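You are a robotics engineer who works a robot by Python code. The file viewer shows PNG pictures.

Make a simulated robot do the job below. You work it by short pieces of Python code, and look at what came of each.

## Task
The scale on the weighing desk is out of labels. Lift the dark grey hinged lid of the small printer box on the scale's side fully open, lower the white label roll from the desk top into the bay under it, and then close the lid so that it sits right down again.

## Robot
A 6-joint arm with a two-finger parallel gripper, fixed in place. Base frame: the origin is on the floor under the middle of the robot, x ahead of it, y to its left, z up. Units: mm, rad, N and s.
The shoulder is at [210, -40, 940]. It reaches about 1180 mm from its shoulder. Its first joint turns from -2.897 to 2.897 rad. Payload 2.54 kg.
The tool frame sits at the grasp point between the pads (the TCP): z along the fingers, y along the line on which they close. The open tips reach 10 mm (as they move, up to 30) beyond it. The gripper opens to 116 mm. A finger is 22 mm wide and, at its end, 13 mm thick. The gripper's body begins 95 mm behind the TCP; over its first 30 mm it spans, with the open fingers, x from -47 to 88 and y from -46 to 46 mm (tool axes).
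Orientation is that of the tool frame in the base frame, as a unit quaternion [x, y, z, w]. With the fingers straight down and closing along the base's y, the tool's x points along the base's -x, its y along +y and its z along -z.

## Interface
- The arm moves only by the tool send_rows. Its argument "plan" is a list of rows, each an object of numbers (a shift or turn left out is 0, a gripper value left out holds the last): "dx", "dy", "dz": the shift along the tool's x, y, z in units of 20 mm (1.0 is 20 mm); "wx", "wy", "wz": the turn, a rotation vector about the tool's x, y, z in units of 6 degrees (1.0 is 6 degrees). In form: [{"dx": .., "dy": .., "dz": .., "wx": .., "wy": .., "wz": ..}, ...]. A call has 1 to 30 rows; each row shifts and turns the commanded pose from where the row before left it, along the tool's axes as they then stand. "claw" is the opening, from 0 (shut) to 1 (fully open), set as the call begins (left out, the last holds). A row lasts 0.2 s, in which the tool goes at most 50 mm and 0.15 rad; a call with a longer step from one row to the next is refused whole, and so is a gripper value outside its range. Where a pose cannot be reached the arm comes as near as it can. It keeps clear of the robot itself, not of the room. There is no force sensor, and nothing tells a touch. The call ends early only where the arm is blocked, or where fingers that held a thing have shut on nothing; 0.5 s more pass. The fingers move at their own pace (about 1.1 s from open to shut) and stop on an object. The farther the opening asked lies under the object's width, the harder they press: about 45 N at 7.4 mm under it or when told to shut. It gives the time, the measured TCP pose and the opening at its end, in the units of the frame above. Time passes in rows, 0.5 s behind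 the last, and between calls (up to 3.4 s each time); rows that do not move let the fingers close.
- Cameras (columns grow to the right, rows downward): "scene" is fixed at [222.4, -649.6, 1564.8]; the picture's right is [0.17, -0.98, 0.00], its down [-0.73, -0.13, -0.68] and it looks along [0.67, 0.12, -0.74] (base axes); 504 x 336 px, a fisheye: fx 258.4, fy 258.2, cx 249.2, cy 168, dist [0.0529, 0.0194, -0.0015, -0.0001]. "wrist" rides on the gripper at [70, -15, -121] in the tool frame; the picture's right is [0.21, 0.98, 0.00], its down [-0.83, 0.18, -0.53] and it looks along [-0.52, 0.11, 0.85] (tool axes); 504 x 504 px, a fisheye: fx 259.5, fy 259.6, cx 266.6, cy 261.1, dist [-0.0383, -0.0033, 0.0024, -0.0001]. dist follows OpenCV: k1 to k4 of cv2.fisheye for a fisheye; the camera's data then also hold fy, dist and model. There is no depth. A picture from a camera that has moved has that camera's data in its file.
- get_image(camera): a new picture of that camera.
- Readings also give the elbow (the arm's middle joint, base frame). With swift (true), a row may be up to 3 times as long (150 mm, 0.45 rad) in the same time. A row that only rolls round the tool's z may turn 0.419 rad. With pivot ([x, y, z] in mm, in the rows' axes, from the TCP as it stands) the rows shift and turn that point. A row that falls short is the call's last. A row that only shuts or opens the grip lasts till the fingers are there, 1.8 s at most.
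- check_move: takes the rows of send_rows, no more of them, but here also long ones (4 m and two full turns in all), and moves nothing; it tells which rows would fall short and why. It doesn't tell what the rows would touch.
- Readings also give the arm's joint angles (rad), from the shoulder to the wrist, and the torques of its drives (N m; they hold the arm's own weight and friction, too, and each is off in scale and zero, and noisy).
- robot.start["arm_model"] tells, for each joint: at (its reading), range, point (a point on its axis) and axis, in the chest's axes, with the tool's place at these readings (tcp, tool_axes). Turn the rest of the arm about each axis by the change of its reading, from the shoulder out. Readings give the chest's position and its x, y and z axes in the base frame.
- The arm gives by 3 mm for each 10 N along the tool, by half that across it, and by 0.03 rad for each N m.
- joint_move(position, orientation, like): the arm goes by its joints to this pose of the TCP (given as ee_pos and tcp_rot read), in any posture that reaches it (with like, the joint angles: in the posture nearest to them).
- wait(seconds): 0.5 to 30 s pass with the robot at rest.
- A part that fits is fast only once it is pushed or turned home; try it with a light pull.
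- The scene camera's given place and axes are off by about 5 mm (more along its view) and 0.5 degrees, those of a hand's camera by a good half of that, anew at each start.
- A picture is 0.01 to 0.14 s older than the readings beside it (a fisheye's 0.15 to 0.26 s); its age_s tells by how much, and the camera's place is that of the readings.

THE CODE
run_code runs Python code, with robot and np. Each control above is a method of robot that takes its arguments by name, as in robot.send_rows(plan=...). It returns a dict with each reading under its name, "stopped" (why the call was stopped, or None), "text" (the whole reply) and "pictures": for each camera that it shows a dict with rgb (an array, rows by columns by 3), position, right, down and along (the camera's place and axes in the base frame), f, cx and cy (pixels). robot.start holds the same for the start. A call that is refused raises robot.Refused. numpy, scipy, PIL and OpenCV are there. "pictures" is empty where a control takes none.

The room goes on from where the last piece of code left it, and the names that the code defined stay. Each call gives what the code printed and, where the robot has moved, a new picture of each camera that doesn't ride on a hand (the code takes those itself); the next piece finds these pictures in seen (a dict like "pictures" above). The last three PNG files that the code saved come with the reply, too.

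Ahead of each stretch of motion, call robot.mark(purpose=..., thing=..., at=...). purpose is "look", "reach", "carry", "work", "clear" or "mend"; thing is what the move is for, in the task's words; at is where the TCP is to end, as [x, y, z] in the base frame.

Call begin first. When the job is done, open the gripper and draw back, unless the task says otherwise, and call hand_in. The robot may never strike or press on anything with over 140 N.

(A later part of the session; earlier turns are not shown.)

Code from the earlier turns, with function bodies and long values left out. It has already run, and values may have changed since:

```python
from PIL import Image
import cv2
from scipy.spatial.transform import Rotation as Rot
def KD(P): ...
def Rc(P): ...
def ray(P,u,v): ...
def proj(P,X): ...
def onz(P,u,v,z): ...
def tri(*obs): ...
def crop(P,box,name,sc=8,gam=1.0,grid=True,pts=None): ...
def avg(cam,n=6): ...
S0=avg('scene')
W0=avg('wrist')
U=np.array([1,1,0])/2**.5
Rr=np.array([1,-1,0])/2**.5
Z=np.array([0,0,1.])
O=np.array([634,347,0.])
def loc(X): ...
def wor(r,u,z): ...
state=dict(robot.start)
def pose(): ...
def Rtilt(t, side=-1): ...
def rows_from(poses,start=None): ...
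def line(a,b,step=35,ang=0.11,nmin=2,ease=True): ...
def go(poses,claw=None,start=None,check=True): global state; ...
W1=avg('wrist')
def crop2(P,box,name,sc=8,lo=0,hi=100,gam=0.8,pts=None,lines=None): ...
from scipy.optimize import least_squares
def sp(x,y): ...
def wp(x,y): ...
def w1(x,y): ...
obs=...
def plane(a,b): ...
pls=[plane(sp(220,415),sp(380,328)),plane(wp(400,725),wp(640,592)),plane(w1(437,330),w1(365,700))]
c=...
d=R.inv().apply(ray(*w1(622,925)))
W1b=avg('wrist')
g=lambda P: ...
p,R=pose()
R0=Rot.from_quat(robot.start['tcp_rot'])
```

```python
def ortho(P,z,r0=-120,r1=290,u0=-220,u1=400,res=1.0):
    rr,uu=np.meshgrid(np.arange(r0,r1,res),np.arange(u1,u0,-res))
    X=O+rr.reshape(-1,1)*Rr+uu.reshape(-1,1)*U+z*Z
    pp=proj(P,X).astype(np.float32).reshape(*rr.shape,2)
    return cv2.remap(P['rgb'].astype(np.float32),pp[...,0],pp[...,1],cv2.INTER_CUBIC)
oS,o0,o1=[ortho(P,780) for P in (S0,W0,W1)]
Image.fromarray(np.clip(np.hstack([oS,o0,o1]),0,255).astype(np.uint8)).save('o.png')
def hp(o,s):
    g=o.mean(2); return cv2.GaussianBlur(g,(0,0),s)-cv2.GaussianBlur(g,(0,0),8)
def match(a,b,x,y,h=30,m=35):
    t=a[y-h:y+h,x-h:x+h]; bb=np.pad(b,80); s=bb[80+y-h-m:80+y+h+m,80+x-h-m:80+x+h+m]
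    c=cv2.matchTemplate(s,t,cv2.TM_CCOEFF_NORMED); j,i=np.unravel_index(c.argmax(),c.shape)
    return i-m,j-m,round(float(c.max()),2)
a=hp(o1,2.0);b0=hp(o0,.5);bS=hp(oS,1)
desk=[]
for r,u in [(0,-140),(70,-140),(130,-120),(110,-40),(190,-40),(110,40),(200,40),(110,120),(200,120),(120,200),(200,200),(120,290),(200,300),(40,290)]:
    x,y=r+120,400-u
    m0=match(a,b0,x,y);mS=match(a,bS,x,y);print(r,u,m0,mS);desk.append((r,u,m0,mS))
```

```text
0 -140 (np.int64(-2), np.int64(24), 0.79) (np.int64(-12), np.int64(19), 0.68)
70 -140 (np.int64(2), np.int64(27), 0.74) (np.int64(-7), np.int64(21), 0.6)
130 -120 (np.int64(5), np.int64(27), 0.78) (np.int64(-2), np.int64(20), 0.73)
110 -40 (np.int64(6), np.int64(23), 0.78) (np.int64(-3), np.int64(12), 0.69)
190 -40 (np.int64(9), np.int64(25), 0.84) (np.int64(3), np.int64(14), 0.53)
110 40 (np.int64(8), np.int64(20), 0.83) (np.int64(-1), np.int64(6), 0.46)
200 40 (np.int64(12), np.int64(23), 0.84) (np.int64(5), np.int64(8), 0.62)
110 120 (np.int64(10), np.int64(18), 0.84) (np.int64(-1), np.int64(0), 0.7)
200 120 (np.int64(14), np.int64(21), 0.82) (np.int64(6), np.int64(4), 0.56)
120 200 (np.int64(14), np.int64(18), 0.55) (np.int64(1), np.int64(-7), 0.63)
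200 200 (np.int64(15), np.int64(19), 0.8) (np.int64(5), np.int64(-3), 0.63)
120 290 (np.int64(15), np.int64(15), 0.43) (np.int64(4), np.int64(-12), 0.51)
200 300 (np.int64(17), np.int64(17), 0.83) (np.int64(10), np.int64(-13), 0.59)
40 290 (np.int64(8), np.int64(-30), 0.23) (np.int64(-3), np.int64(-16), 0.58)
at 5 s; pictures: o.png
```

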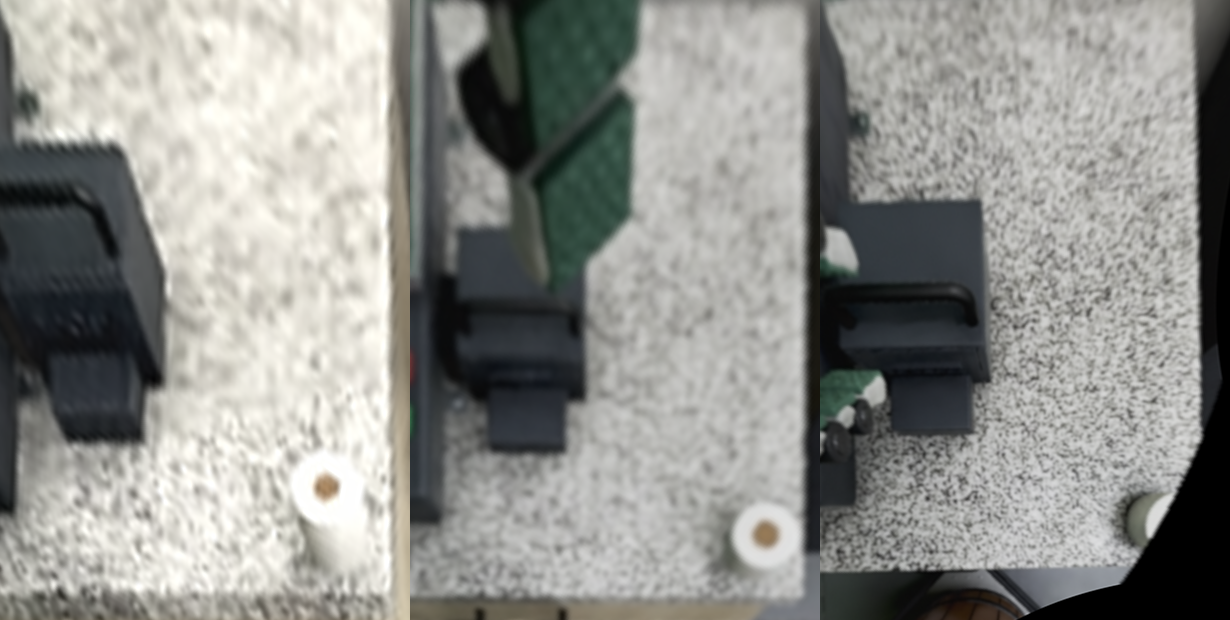

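```python
W0['Rt']=Rot.from_quat(robot.start['tcp_rot']); W0['pt']=np.array(robot.start['ee_pos']); W0['id']=0
W1['pt'],W1['Rt']=pose(); W1['id']=1
WL=[W0,W1]
dobs=[]
for r,u,m0,mS in desk[:-1]:
    dobs.append([(W1,*proj(W1,wor(r,u,780))[0]),(W0,*proj(W0,wor(r+m0[0],u-m0[1],780))[0]),(S0,*proj(S0,wor(r+mS[0],u-mS[1],780))[0])])
def a0(x,y): return (W0,350+x/6-.5,110+y/6-.5)
def a1(x,y): return (W1,200+x/7-.5,240+y/7-.5)
def aS(x,y): return (S0,x/6-.5,90+y/6-.5)
free=[[a0(277,577),a1(493,295),aS(85,613)],[a0(353,537),a1(453,465),aS(36,642)],[a0(413,416),a1(562,727)],[a0(434,497),a1(407,625)],
 [a0(650,1148),(W1,160/2-.5,527/2-.5)],[a0(818,1037),(W1,184/2-.5,622/2-.5)],
 [aS(542,566),(W0,518/2-.5,441/2-.5)],[a0(398,1108),(W1,248/2-.5,388/2-.5),aS(105,320)]]
def corr(P,x):
    Q=dict(P)
    if 'Rt' in P:
        e=x['e'][P['id']]
        dp=P['Rt'].apply(x['w'][:3])+e[:3]; dR=Rot.from_rotvec(P['Rt'].apply(x['w'][3:])+e[3:])
    else:
        dp=x['s'][:3]; dR=Rot.from_rotvec(x['s'][3:])
    Q['position']=P['position']+dp
    for k in('right','down','along'): Q[k]=dR.apply(P[k])
    return Q
def boxpts(b):
    r0,u0,yaw,Wd,D,zt,zd,hu,hr,hz=b
    c,s=np.cos(yaw),np.sin(yaw)
    f=lambda r,u,z: wor(r0+c*r-s*u,u0+s*r+c*u,z)
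    return dict(FR=f(Wd/2,0,zt),FL=f(-Wd/2,0,zt),BR=f(Wd/2,D,zt),BL=f(-Wd/2,D,zt),footR=f(hr,hu,zt),footL=f(-hr,hu,zt),hR=f(hr,hu,hz),hL=f(-hr,hu,hz))
barobs=[sp(220,415),sp(380,328),wp(400,728),wp(640,595),w1(437,330),w1(365,700)]
def unpack(v):
    n=len(WL)
    return dict(w=v[:6],s=v[6:12],b=v[12:22],e=v[22:22+6*n].reshape(n,6),d=v[22+6*n:22+6*n+2*len(dobs)].reshape(-1,2),f=v[22+6*n+2*len(dobs):].reshape(-1,3))
def res(v):
    x=unpack(v); C={id(P):corr(P,x) for P in [S0]+WL}; out=[x['w'][:3]/3,x['w'][3:]/0.008,x['s'][:3]/6,x['s'][3:]/0.01,(x['e'][:,:3]/0.7).ravel(),(x['e'][:,3:]/0.002).ravel()]
    for o,d in zip(dobs,x['d']):
        for P,u,vv in o: out.append((proj(C[id(P)],wor(d[0],d[1],x['b'][6]))[0]-[u,vv])/0.4)
    for o,X in zip(free,x['f']):
        for P,u,vv in o: out.append((proj(C[id(P)],X)[0]-[u,vv])/0.6)
    B=boxpts(x['b'])
    for k in ['FR','FL','BR','BL','footR','footL']:
        for P,u,vv in obs[k]: out.append((proj(C[id(P)],B[k])[0]-[u,vv])/0.8)
    for P,u,vv in barobs:
        Q=C[id(P)]; n=np.cross(B['hR']-Q['position'],B['hL']-Q['position']); n/=np.linalg.norm(n); out.append([n@ray(Q,u,vv)*260/0.7])
    return np.concatenate(out)
def solve():
    v0=np.concatenate([np.zeros(12),[0,0,0,110,110,870,780,20,45,905],np.zeros(6*len(WL)),np.array([loc(onz(*o[0],780))[:2] for o in dobs]).ravel(),np.array([tri(*o)[0] for o in free]).ravel()])
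    s=least_squares(res,v0,x_scale='jac',loss='soft_l1',f_scale=2); x=unpack(s.x); sd=unpack(np.sqrt(np.diag(np.linalg.inv(s.jac.T@s.jac))))
    print('rms',np.sqrt(np.mean(s.fun**2)))
    for k in 'wsbe': print(k,x[k],'\n +-',sd[k])
    print([loc(f) for f in x['f']]);return x
X=solve()
Q=corr(W1,X);p,R=pose()
for n,(x,y),xx in [('tipA',(303,660),11),('tipB',(680,738),11),('tipB2',(622,925),-11)]:
    d=R.inv().apply(ray(Q,*w1(x,y)[1:]));c=R.inv().apply(Q['position']-p)
    print(n,c+d*(xx-c[0])/d[0])
```

```text
rms 0.8728534464282953
w [-0.922  2.091 -1.031 -0.008 -0.001  0.002] 
 +- [1.558 1.735 2.859 0.003 0.003 0.006]
s [ 2.452 -3.731 -1.964 -0.012  0.002 -0.002] 
 +- [4.756 5.006 5.101 0.004 0.005 0.005]
b [-11.741  24.206   0.001 119.823 120.943 828.737 748.945  21.266  50.995 863.848] 
 +- [1.962 2.521 0.009 1.696 1.904 4.341 3.574 1.075 0.861 4.219]
e [[ 0.026  0.074  0.001  0.    -0.002  0.009]
 [-0.059 -0.025  0.025  0.     0.001 -0.016]] 
 +- [[0.695 0.696 0.691 0.002 0.002 0.006]
 [0.697 0.697 0.692 0.002 0.002 0.006]]
[array([-129.494,   10.371,  834.242]), array([-175.372,   10.75 ,  831.747]), array([-228.307,  -30.028,  829.845]), array([-225.164,   11.542,  832.013]), array([-216.403,  344.116,  983.518]), array([-346.283,  346.1  ,  984.389]), array([ 226.043, -132.671,  800.83 ]), array([-102.49 ,  344.157,  866.646])]
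tipA [ 11.    -17.089  27.887]
tipB [11.    16.404 25.539]
tipB2 [-11.     16.671  30.862]
at 5 s; pictures: none, as the robot has not moved
```

```python
def match(a,b,x,y,h=28,m=10):
    aa=np.pad(a,80);t=aa[80+y-h:80+y+h+1,80+x-h:80+x+h+1]; bb=np.pad(b,80); s=bb[80+y-h-m:80+y+h+m+1,80+x-h-m:80+x+h+m+1]
    c=cv2.matchTemplate(s,t,cv2.TM_CCOEFF_NORMED); j,i=np.unravel_index(c.argmax(),c.shape)
    if not(0<i<2*m and 0<j<2*m): return 0,0,0
    f=lambda l,c0,r:0.5*(l-r)/(l-2*c0+r)
    return float(i-m+f(*c[j,i-1:i+2])),float(j-m+f(*c[j-1:j+2,i])),round(float(c.max()),2)
zd=X['b'][6]
CS,C0,C1=[corr(P,X) for P in (S0,W0,W1)]
oS,o0,o1=[ortho(P,zd) for P in (CS,C0,C1)]
Image.fromarray(np.clip(np.hstack([oS,o0,o1]),0,255).astype(np.uint8)).save('o.png')
a=hp(o1,2.0);b0=hp(o0,.5);bS=hp(oS,1)
dobs=[]
for r,u in [(-30,-130),(30,-130),(90,-130),(140,-120),(10,-80),(100,-50),(160,-50),(220,-20),(100,20),(160,20),(220,40),(100,90),(160,90),(220,110),(110,160),(170,160),(220,180),(160,230),(220,250),(160,300),(220,320)]:
    x,y=r+120,400-u
    m0=match(a,b0,x,y);mS=match(a,bS,x,y);print(r,u,np.array(m0),np.array(mS))
    o=[(W1,*proj(C1,wor(r,u,zd))[0])]
    if m0[2]>.7:o.append((W0,*proj(C0,wor(r+m0[0],u-m0[1],zd))[0]))
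    if mS[2]>.55:o.append((S0,*proj(CS,wor(r+mS[0],u-mS[1],zd))[0]))
    if len(o)>1:dobs.append(o)
X=solve()
```

```text
-30 -130 [-0.398 -0.753  0.87 ] [-0.16  -0.115  0.77 ]
30 -130 [-0.064 -0.601  0.88 ] [-0.321  0.255  0.77 ]
90 -130 [-0.128 -0.31   0.79 ] [-0.374  0.112  0.74 ]
140 -120 [-0.423 -0.32   0.81 ] [-0.611 -0.276  0.78 ]
10 -80 [-0.121 -0.339  0.9  ] [0.092 0.253 0.81 ]
100 -50 [-0.323 -0.056  0.82 ] [-0.043 -0.491  0.77 ]
160 -50 [-0.182  0.06   0.89 ] [-0.062 -0.054  0.73 ]
220 -20 [-0.828  0.272  0.83 ] [-0.883  0.463  0.69 ]
100 20 [-0.174  0.213  0.86 ] [0.089 1.018 0.59 ]
160 20 [-0.112  0.054  0.89 ] [-0.454  0.406  0.6  ]
220 40 [-0.136  0.513  0.84 ] [-0.52  -0.949  0.65 ]
100 90 [ 0.12  -0.284  0.82 ] [ 0.91  -0.964  0.53 ]
160 90 [-0.114  0.468  0.83 ] [-0.626  0.187  0.67 ]
220 110 [-0.467  0.714  0.85 ] [-0.299 -0.399  0.51 ]
110 160 [0.36  0.311 0.82 ] [-0.516  1.409  0.64 ]
170 160 [0.748 0.566 0.79 ] [0.919 1.391 0.41 ]
220 180 [0.317 0.915 0.78 ] [-0.393  1.134  0.53 ]
160 230 [0.685 0.809 0.83 ] [1.161 1.639 0.69 ]
220 250 [ 0.958 -0.255  0.83 ] [ 0.227 -1.008  0.62 ]
160 300 [0.727 0.234 0.71 ] [ 2.071 -2.769  0.49 ]
220 320 [0.778 0.005 0.83 ] [0.894 1.03  0.57 ]
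rms 0.7837573032757496
w [-1.014  2.162 -1.182 -0.008 -0.001  0.001] 
 +- [1.507 1.698 2.868 0.003 0.003 0.006]
s [ 1.994 -3.023 -2.296 -0.012  0.    -0.002] 
 +- [4.724 4.863 5.075 0.004 0.004 0.005]
b [-11.723  23.807   0.002 119.574 120.719 829.503 749.737  21.213  50.882 864.522] 
 +- [1.975 2.488 0.009 1.671 1.885 4.315 3.531 1.071 0.853 4.202]
e [[ 0.032  0.067  0.021  0.    -0.002  0.01 ]
 [-0.059 -0.027  0.01   0.     0.001 -0.016]] 
 +- [[0.695 0.696 0.69  0.002 0.002 0.006]
 [0.697 0.697 0.692 0.002 0.002 0.006]]
[array([-129.419,   10.005,  834.664]), array([-175.262,   10.344,  832.14 ]), array([-228.376,  -30.371,  829.912]), array([-225.292,   11.199,  832.094]), array([-216.927,  343.549,  983.778]), array([-346.734,  345.323,  984.611]), array([ 225.955, -132.532,  801.675]), array([-102.974,  343.813,  867.028])]
at 5 s; pictures: o.png
```

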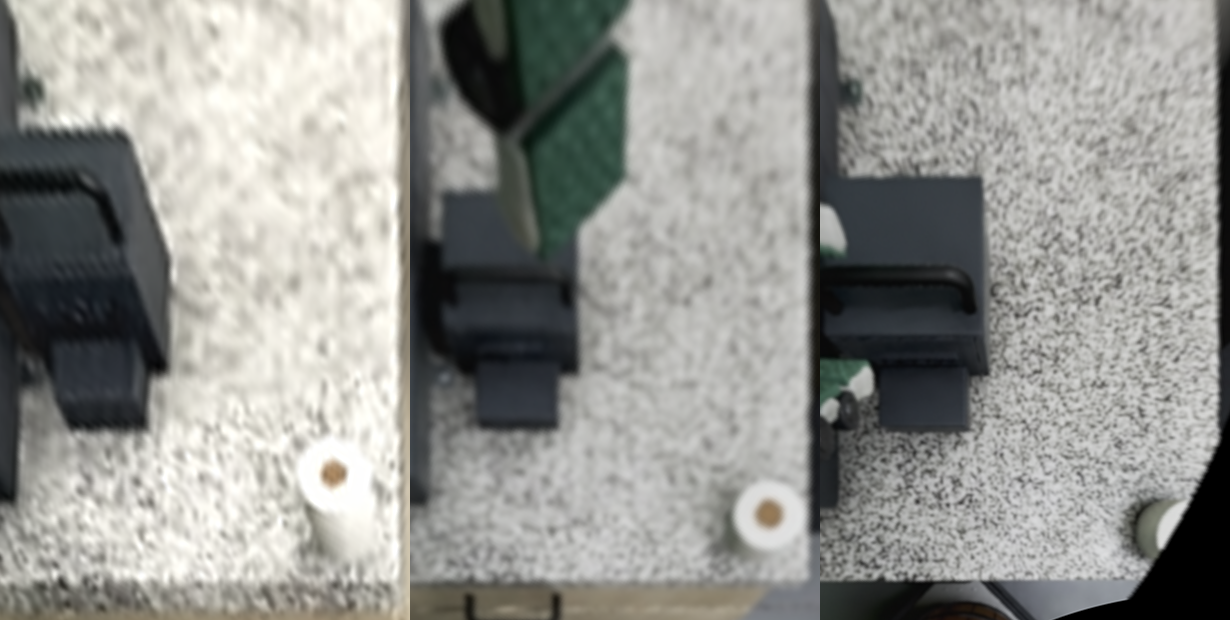

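```python
bar=wor(-10,45,864.5)
T=Rtilt(-38,1)
p2=bar-T.apply([0,0,58])
robot.mark(purpose='reach',thing="printer lid's handle",at=p2.tolist())
go(line(pose(),(p2,T),step=25))
def snap():
    P=avg('wrist');P['pt'],P['Rt']=pose();return P
W2=snap();S2=avg('scene')
crop(W2,(0,0,504,504),'w.png',2,0.7,grid=False)
crop2(W2,(165,90,385,300),'w1.png',6,0,110)
crop2(S2,(0,130,75,215),'s.png',12,0,200)
```

```text
stopped None t 6.4 loc [ -9.546   8.556 909.8  ] err [ 0.454 -0.736 -0.405] rot err [-0.004  0.002  0.006] gap 34.3
 q [-0.749, 0.117, 0.0, 2.353, 0.026, 0.911, -1.611] tau [0.7, -15.84, -1.66, -11.65, 0.08, -1.08, -0.14]
at 6 s; pictures: scene, w.png, w1.png, s.png
```

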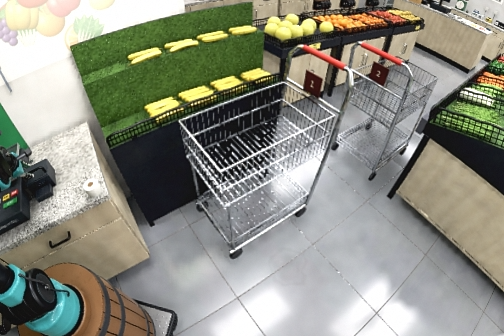

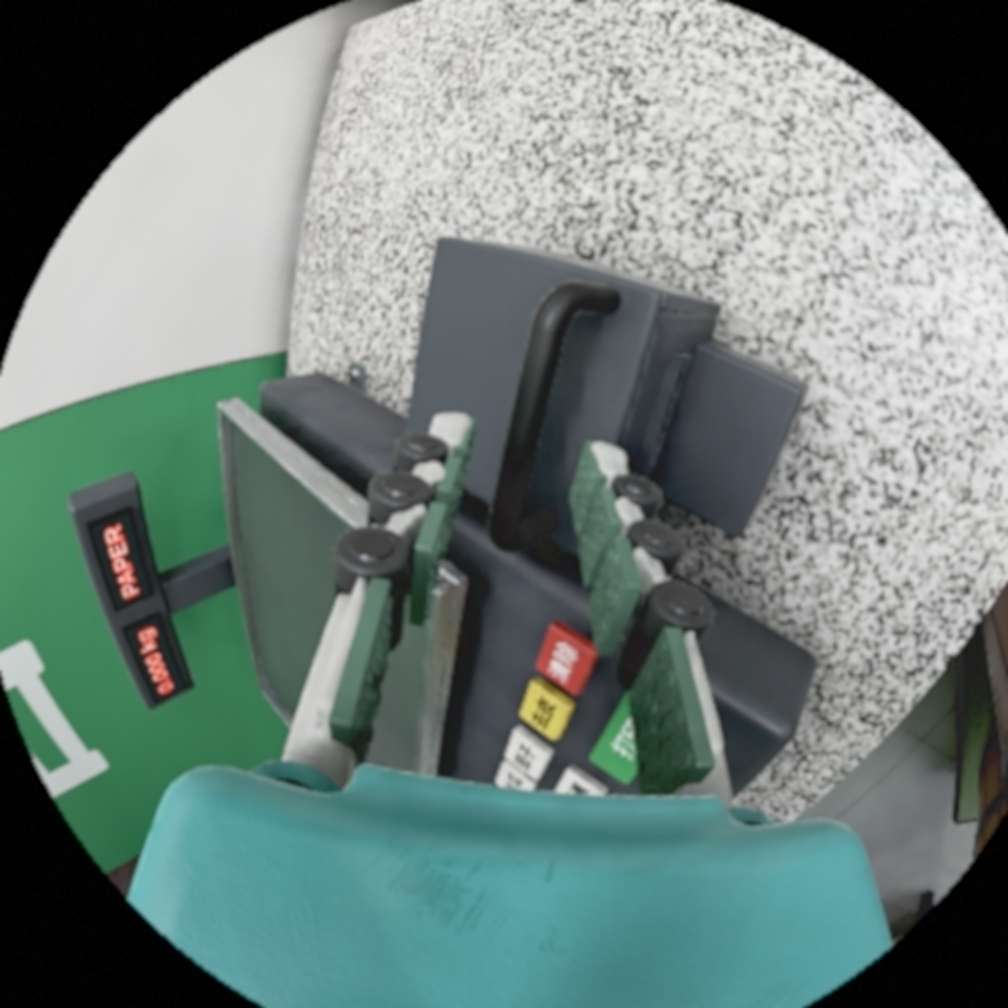

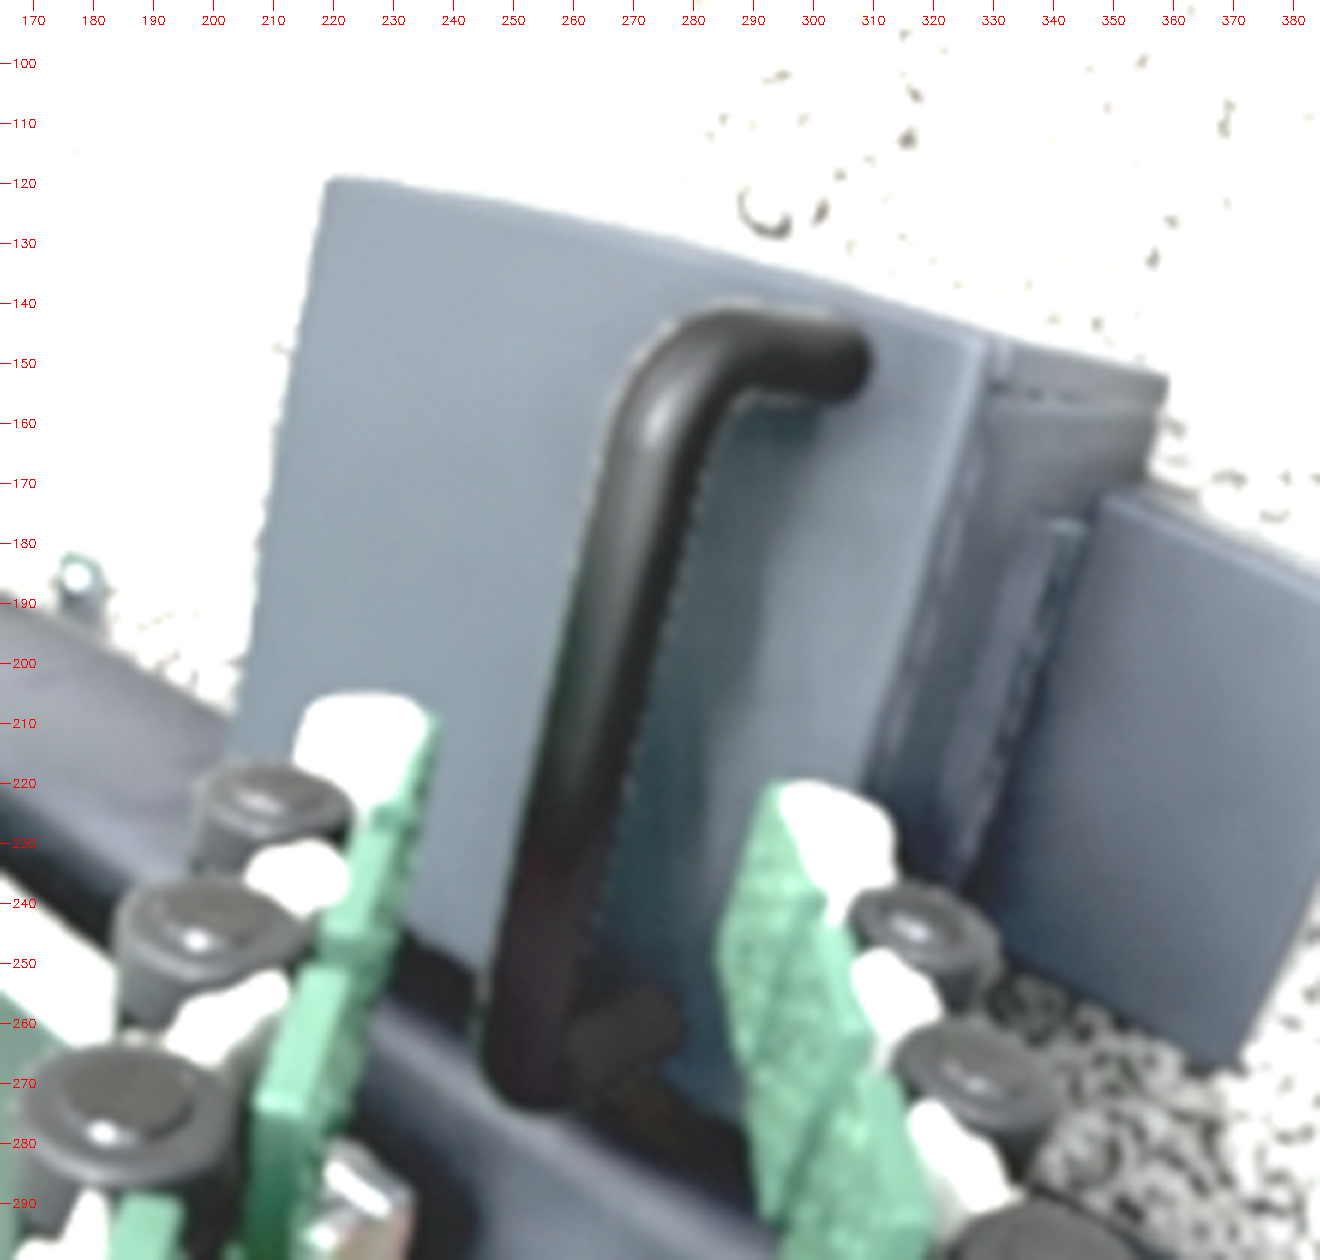

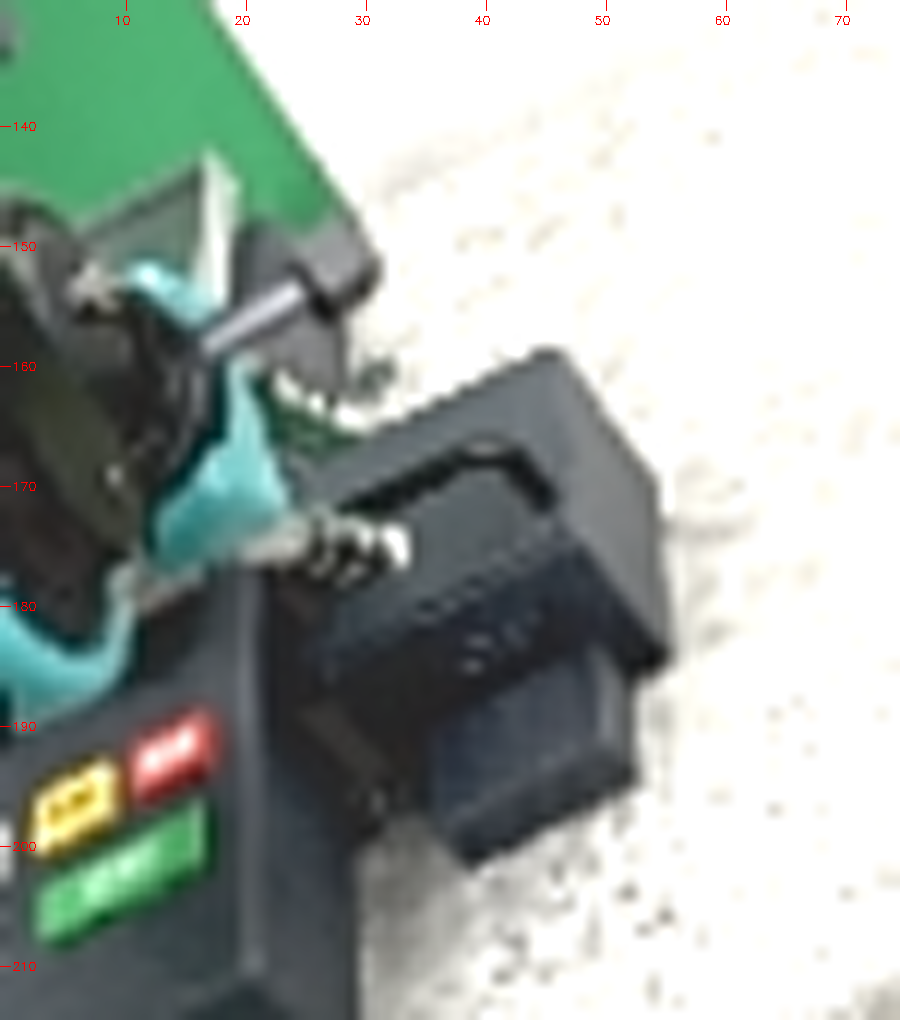

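```python
W2['id']=2;WL=[W0,W1,W2]
def w2(x,y): return (W2,165+x/6-.5,90+y/6-.5)
def f2(P,x,y): return (P,x/2-.5,y/2-.5)
obs['BR'].append(w2(330,174));obs['FR'].append(w2(992,332));obs['footR'].append(w2(835,365));obs['footL'].append(w2(650,1020))
barobs+=[w2(648,500),w2(548,900)]
for k,(x,y) in {0:(566,660),1:(547,711),4:(115,559),5:(157,660),7:(220,403)}.items(): free[k].append(f2(W2,x,y))
X['e']=np.vstack([X['e'],X['e'][1]])
def add_desk(Pa,Pb,pts,thr=.7,m=14):
    zd=X['b'][6];Ca,Cb=corr(Pa,X),corr(Pb,X);a=hp(ortho(Ca,zd),1);b=hp(ortho(Cb,zd),1)
    for r,u in pts:
        mm=match(a,b,r+120,400-u,22,m);print(r,u,np.array(mm),end='; ')
        if mm[2]>thr: dobs.append([(Pa,*proj(Ca,wor(r,u,zd))[0]),(Pb,*proj(Cb,wor(r+mm[0],u-mm[1],zd))[0])])
    print()
add_desk(W1,W2,[(-30,-130),(30,-130),(90,-130),(140,-120),(10,-80),(100,-50),(160,-50),(100,20),(160,20),(220,40),(100,90),(160,90),(220,110),(110,160),(170,160),(220,180),(160,230),(220,250),(160,300),(60,300)])
_res=res
def solve(yawsd=0.01):
    v0=np.concatenate([X['w'],X['s'],X['b'],np.zeros(6*len(WL)),np.array([loc(onz(*o[0],750))[:2] for o in dobs]).ravel(),np.array([tri(*o)[0] for o in free]).ravel()])
    s=least_squares(res,v0,x_scale='jac',loss='soft_l1',f_scale=2); x=unpack(s.x); sd=unpack(np.sqrt(np.diag(np.linalg.inv(s.jac.T@s.jac))))
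    print('rms',np.sqrt(np.mean(s.fun**2)))
    for k in 'wsbe': print(k,x[k],'\n +-',sd[k])
    return x
X=solve()
def show(X,P,name):
    B=boxpts(X['b']);Q=corr(P,X)
    crop2(Q,(165,90,385,300),name,6,0,130,lines=[(B['FR'],B['FL']),(B['FR'],B['BR']),(B['BR'],B['BL']),(B['hR'],B['hL']),(B['hR'],B['footR']),(B['hL'],B['footL']),(B['FR'],B['FR']*[1,1,0]+Z*X['b'][6])])
    e=X['e'][P['id']]; Rt=Rot.from_rotvec(e[3:])*P['Rt']; pt=P['position']+e[:3]+Rot.from_rotvec(e[3:]).apply(P['pt']-P['position'])
    print('bar in tool',Rt.inv().apply((B['hR']+B['hL'])/2-pt))
show(X,W2,'w1.png')
```

```text
-30 -130 [-5.329  3.057  0.96 ]; 30 -130 [-4.667  4.217  0.69 ]; 90 -130 [13.425 -5.869  0.22 ]; 140 -120 [  6.384 -10.99    0.22 ]; 10 -80 [-3.53   3.537  0.95 ]; 100 -50 [-1.858  5.617  0.95 ]; 160 -50 [-2.065  6.917  0.68 ]; 100 20 [-0.067  5.011  0.97 ]; 160 20 [0.086 6.759 0.97 ]; 220 40 [0.472 8.275 0.53 ]; 100 90 [1.604 4.402 0.94 ]; 160 90 [2.003 6.359 0.96 ]; 220 110 [2.278 8.099 0.65 ]; 110 160 [3.411 4.465 0.95 ]; 170 160 [3.685 6.327 0.95 ]; 220 180 [4.143 7.911 0.73 ]; 160 230 [5.352 5.616 0.95 ]; 220 250 [5.579 7.549 0.92 ]; 160 300 [7.157 5.412 0.95 ]; 60 300 [6.881 1.601 0.91 ]; 
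rms 0.8908103381499308
w [-1.232  2.554 -0.779 -0.007 -0.001 -0.004] 
 +- [1.43  1.661 2.8   0.003 0.003 0.006]
s [ 2.377 -0.128 -3.169 -0.012  0.002 -0.003] 
 +- [4.587 4.592 5.136 0.004 0.004 0.005]
b [-10.741  20.844  -0.    118.992 118.457 833.316 752.594  20.243  50.31  867.994] 
 +- [1.464 2.089 0.008 1.455 1.645 3.812 3.257 0.69  0.713 3.622]
e [[ 0.053  0.086 -0.162 -0.    -0.001  0.002]
 [-1.558 -1.053  1.053  0.002  0.004 -0.023]
 [ 1.31   0.901 -0.718 -0.002 -0.002  0.002]] 
 +- [[0.696 0.696 0.696 0.002 0.002 0.002]
 [0.91  0.744 0.68  0.002 0.002 0.002]
 [0.892 0.734 0.702 0.002 0.002 0.002]]
bar in tool [-1.808  0.52  51.372]
at 6 s; pictures: w1.png
```

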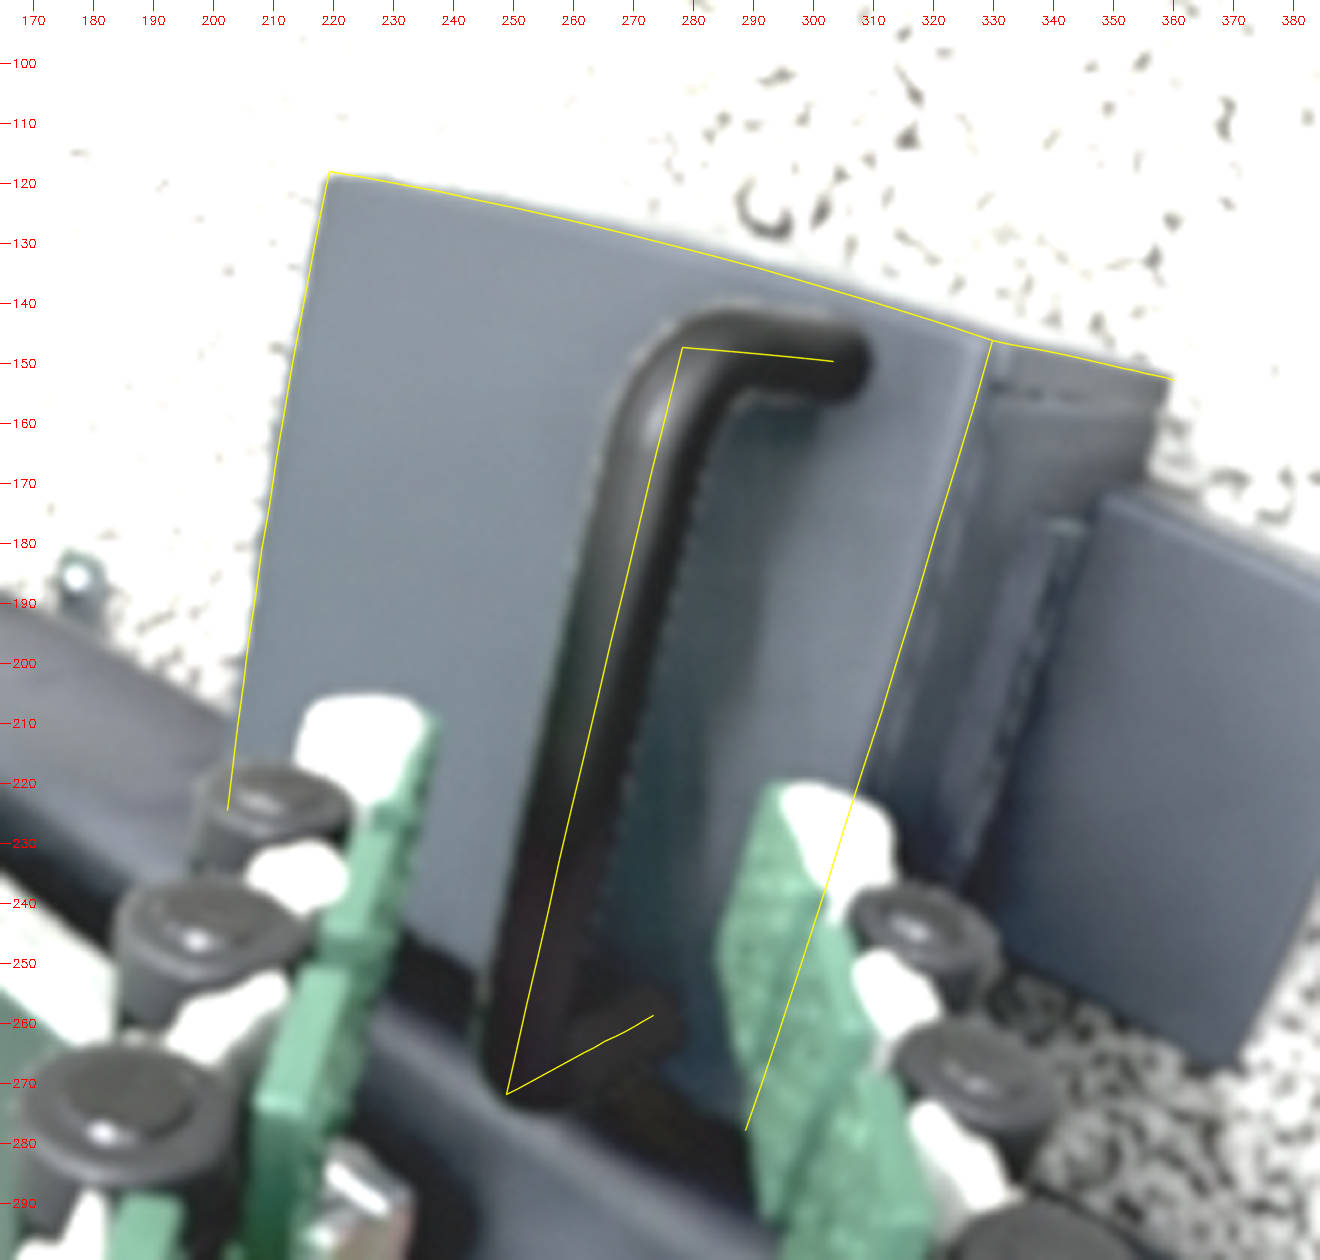

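```python
bar=wor(-10,42,866.5)
p3=bar-T.apply([0,0,13])
robot.mark(purpose='reach',thing="printer lid's handle",at=p3.tolist())
go(line(pose(),(p3,T),step=14),claw=0.23)
state=robot.send_rows(plan=[{'dx':0}],claw=0.115);print(state['text'])
W3=snap();S3=avg('scene')
crop2(W3,(165,90,385,330),'w1.png',5,0,160)
crop2(S3,(0,130,75,215),'s.png',12,0,200)
```

```text
stopped None t 7.9 loc [-11.243  33.305 878.1  ] err [-1.243 -0.692  1.356] rot err [ 0.003 -0.001 -0.003] gap 26.7
 q [-0.752, 0.232, 0.0, 2.445, 0.026, 0.906, -1.618] tau [-0.08, -16.49, -1.17, -10.21, 0.02, -1.05, 0.04]
time: 8.6
ee_pos: [649.9, 380.3, 875.5]
tcp_rot: [0.874, -0.36, 0.125, -0.302]
finger_gap: 13.7
joint angles: [-0.754, 0.236, 0.0, 2.445, 0.026, 0.906, -1.616]
joint torques: [0.41, -17.77, -1.44, -10.25, 0.08, -1.28, -0.09]
elbow: [287.2, 31.7, 1374.7]
joints allow a turn about the tool's z of: [4.538, -1.396]
chest position: [210.4, 0.0, 939.7]
chest axes: [[1.0, 0.0, -0.0003], [0.0, 1.0, -0.0003], [0.0003, 0.0003, 1.0]]
at 9 s; pictures: scene, w1.png, s.png
```

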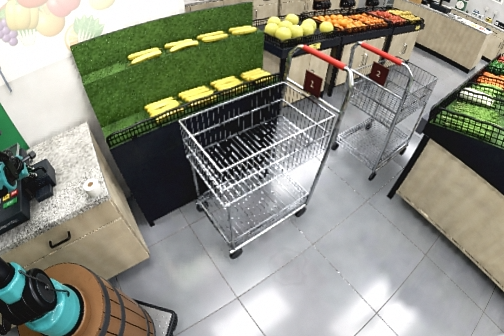

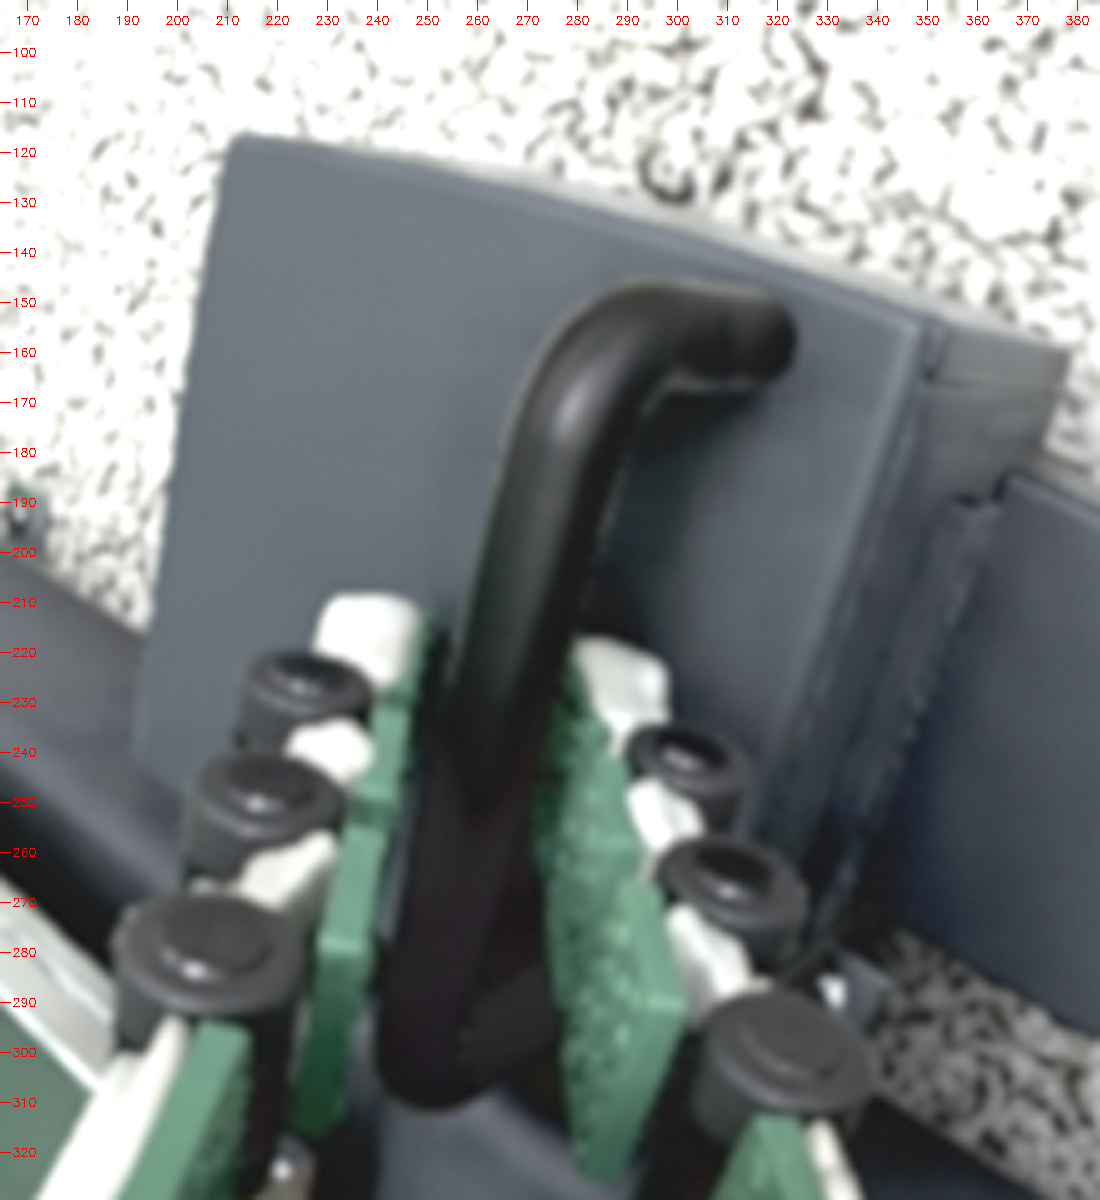

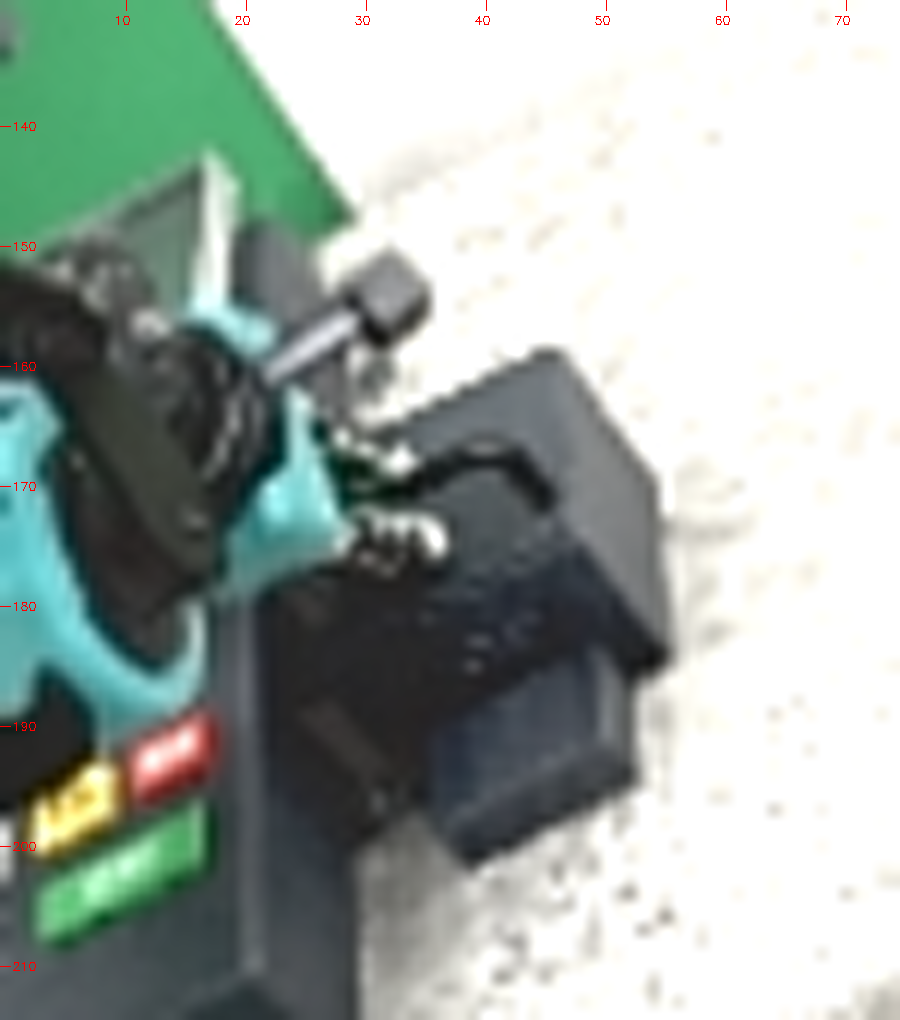

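```python
H=np.array([141,826.]); B0=np.array([42,866.5]); RG=-11
def rot2(v,a):
    a=np.radians(a); return np.array([np.cos(a)*v[0]+np.sin(a)*v[1],-np.sin(a)*v[0]+np.cos(a)*v[1]])
def arcpose(a,depth=12,tilt=None):
    b=H+rot2(B0-H,a); t=min(-38+a*0.56,22) if tilt is None else tilt; R=Rtilt(t,1)
    return wor(RG,*b)-R.apply([0,0,depth]),R
print(robot.check_move(plan=rows_from([arcpose(a) for a in range(10,130,10)]))['text'])
angs=[2,6,12,20,29,38,47,56,65,73,79,82]
robot.mark(purpose='work',thing='printer lid',at=arcpose(angs[-1])[0].tolist())
go([arcpose(a) for a in angs])
W4=snap();S4=avg('scene')
crop(W4,(0,0,504,504),'w.png',2,0.7,grid=False)
crop2(W4,(195,90,455,350),'w1.png',5,0,160)
crop2(S4,(0,105,85,215),'s.png',11,0,200)
```

```text
every row is in reach
stopped None t 11.5 loc [ -9.192 167.301 943.3  ] err [ 1.808 -1.68   1.741] rot err [0.003 0.002 0.003] gap 13.7
 q [-0.764, 0.709, 0.0, 1.803, -0.003, 1.705, -1.59] tau [0.14, -32.56, -1.13, -13.88, 0.02, 0.32, -0.14]
at 11 s; pictures: scene, w.png, w1.png, s.png
```

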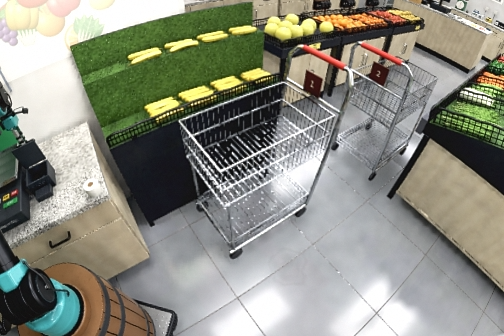

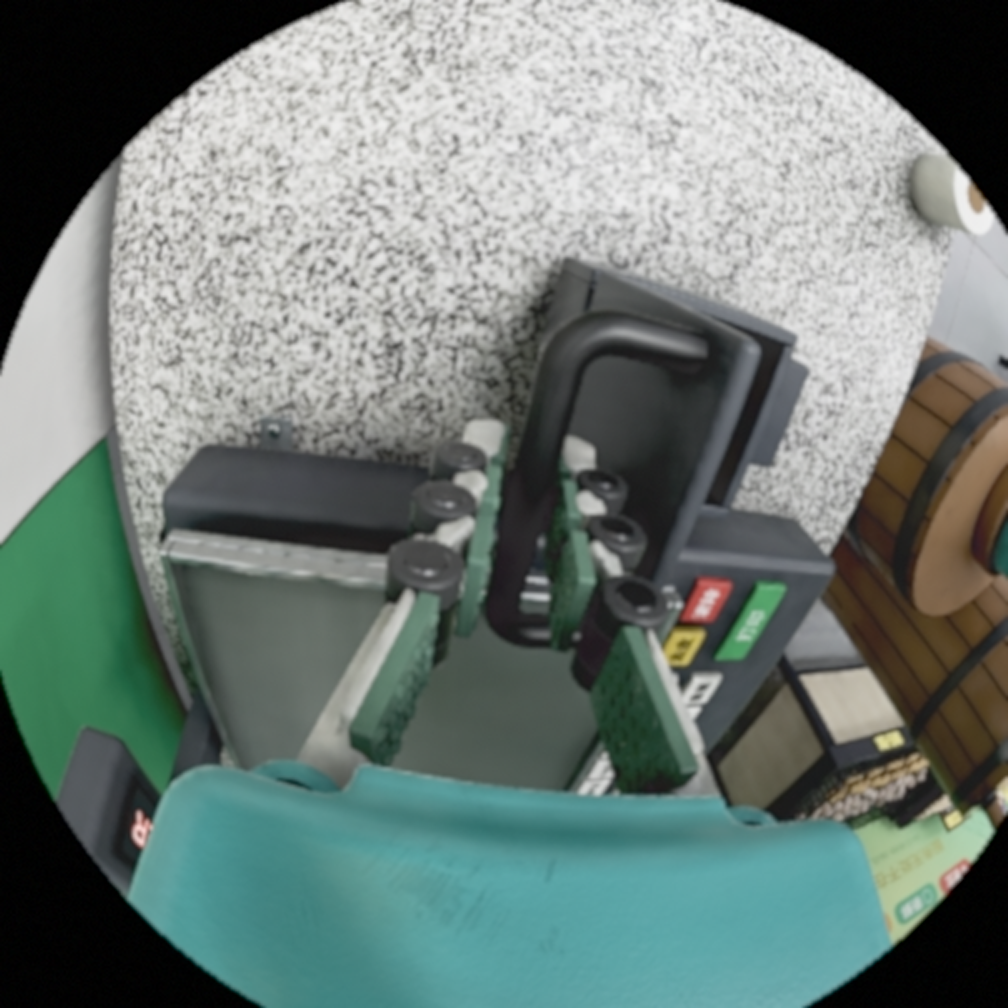

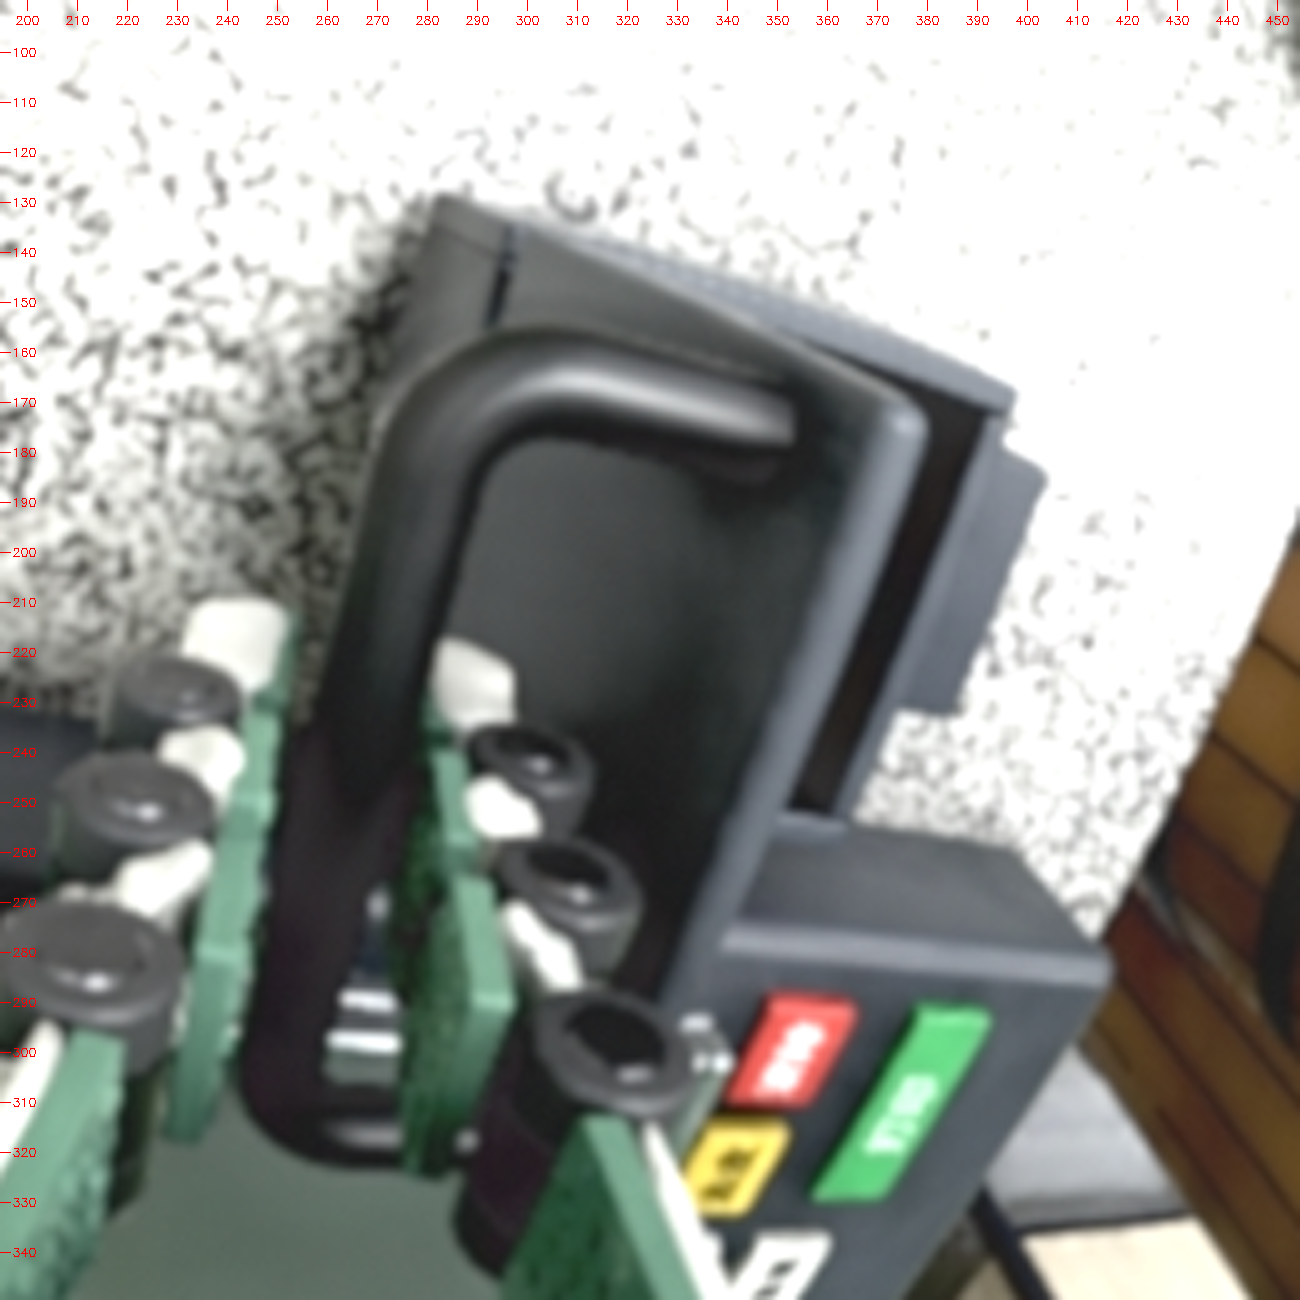

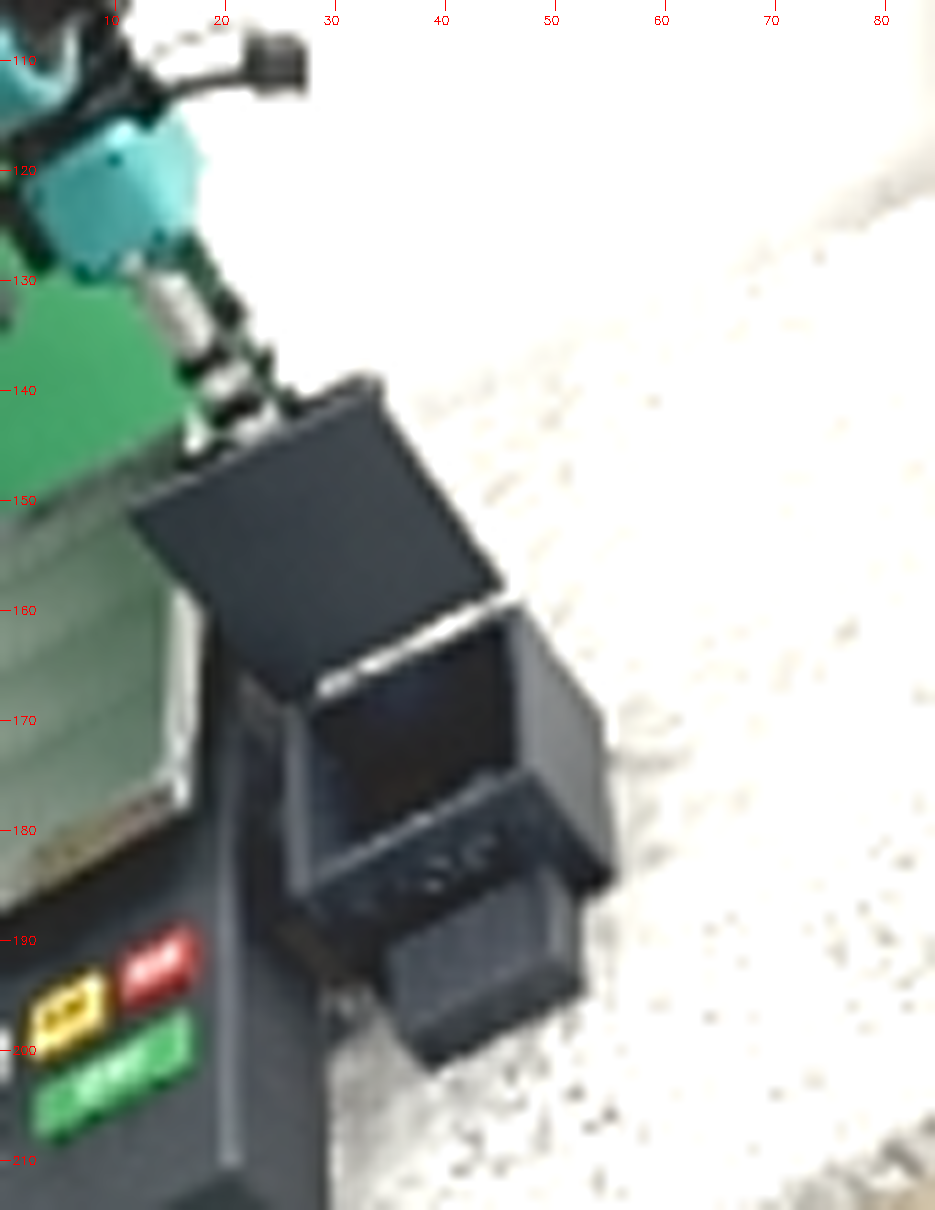

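```python
def settle():
    global state
    state=robot.wait(seconds=0.5); print('t',state['time'],'loc',loc(state['ee_pos']),'gap',state['finger_gap'],'tau',state['joint torques'])
W4old=W4
settle();W4=snap();S4=avg('scene')
print(cv2.phaseCorrelate(g(W4old)[30:120,180:380],g(W4)[30:120,180:380]))
crop2(W4,(195,90,455,350),'w1.png',5,0,160)
crop2(S4,(0,105,85,215),'s.png',11,0,200)
crop(W4,(420,50,504,150),'w.png',10,1)
```

```text
t 12.0 loc [ -9.192 167.867 943.   ] gap 13.7 tau [0.71, -34.27, -1.58, -13.22, -0.01, 0.22, -0.07]
((0.5874338664582552, -0.2182601555278012), 1.0502994789017572)
at 12 s; pictures: scene, w1.png, s.png, w.png
```

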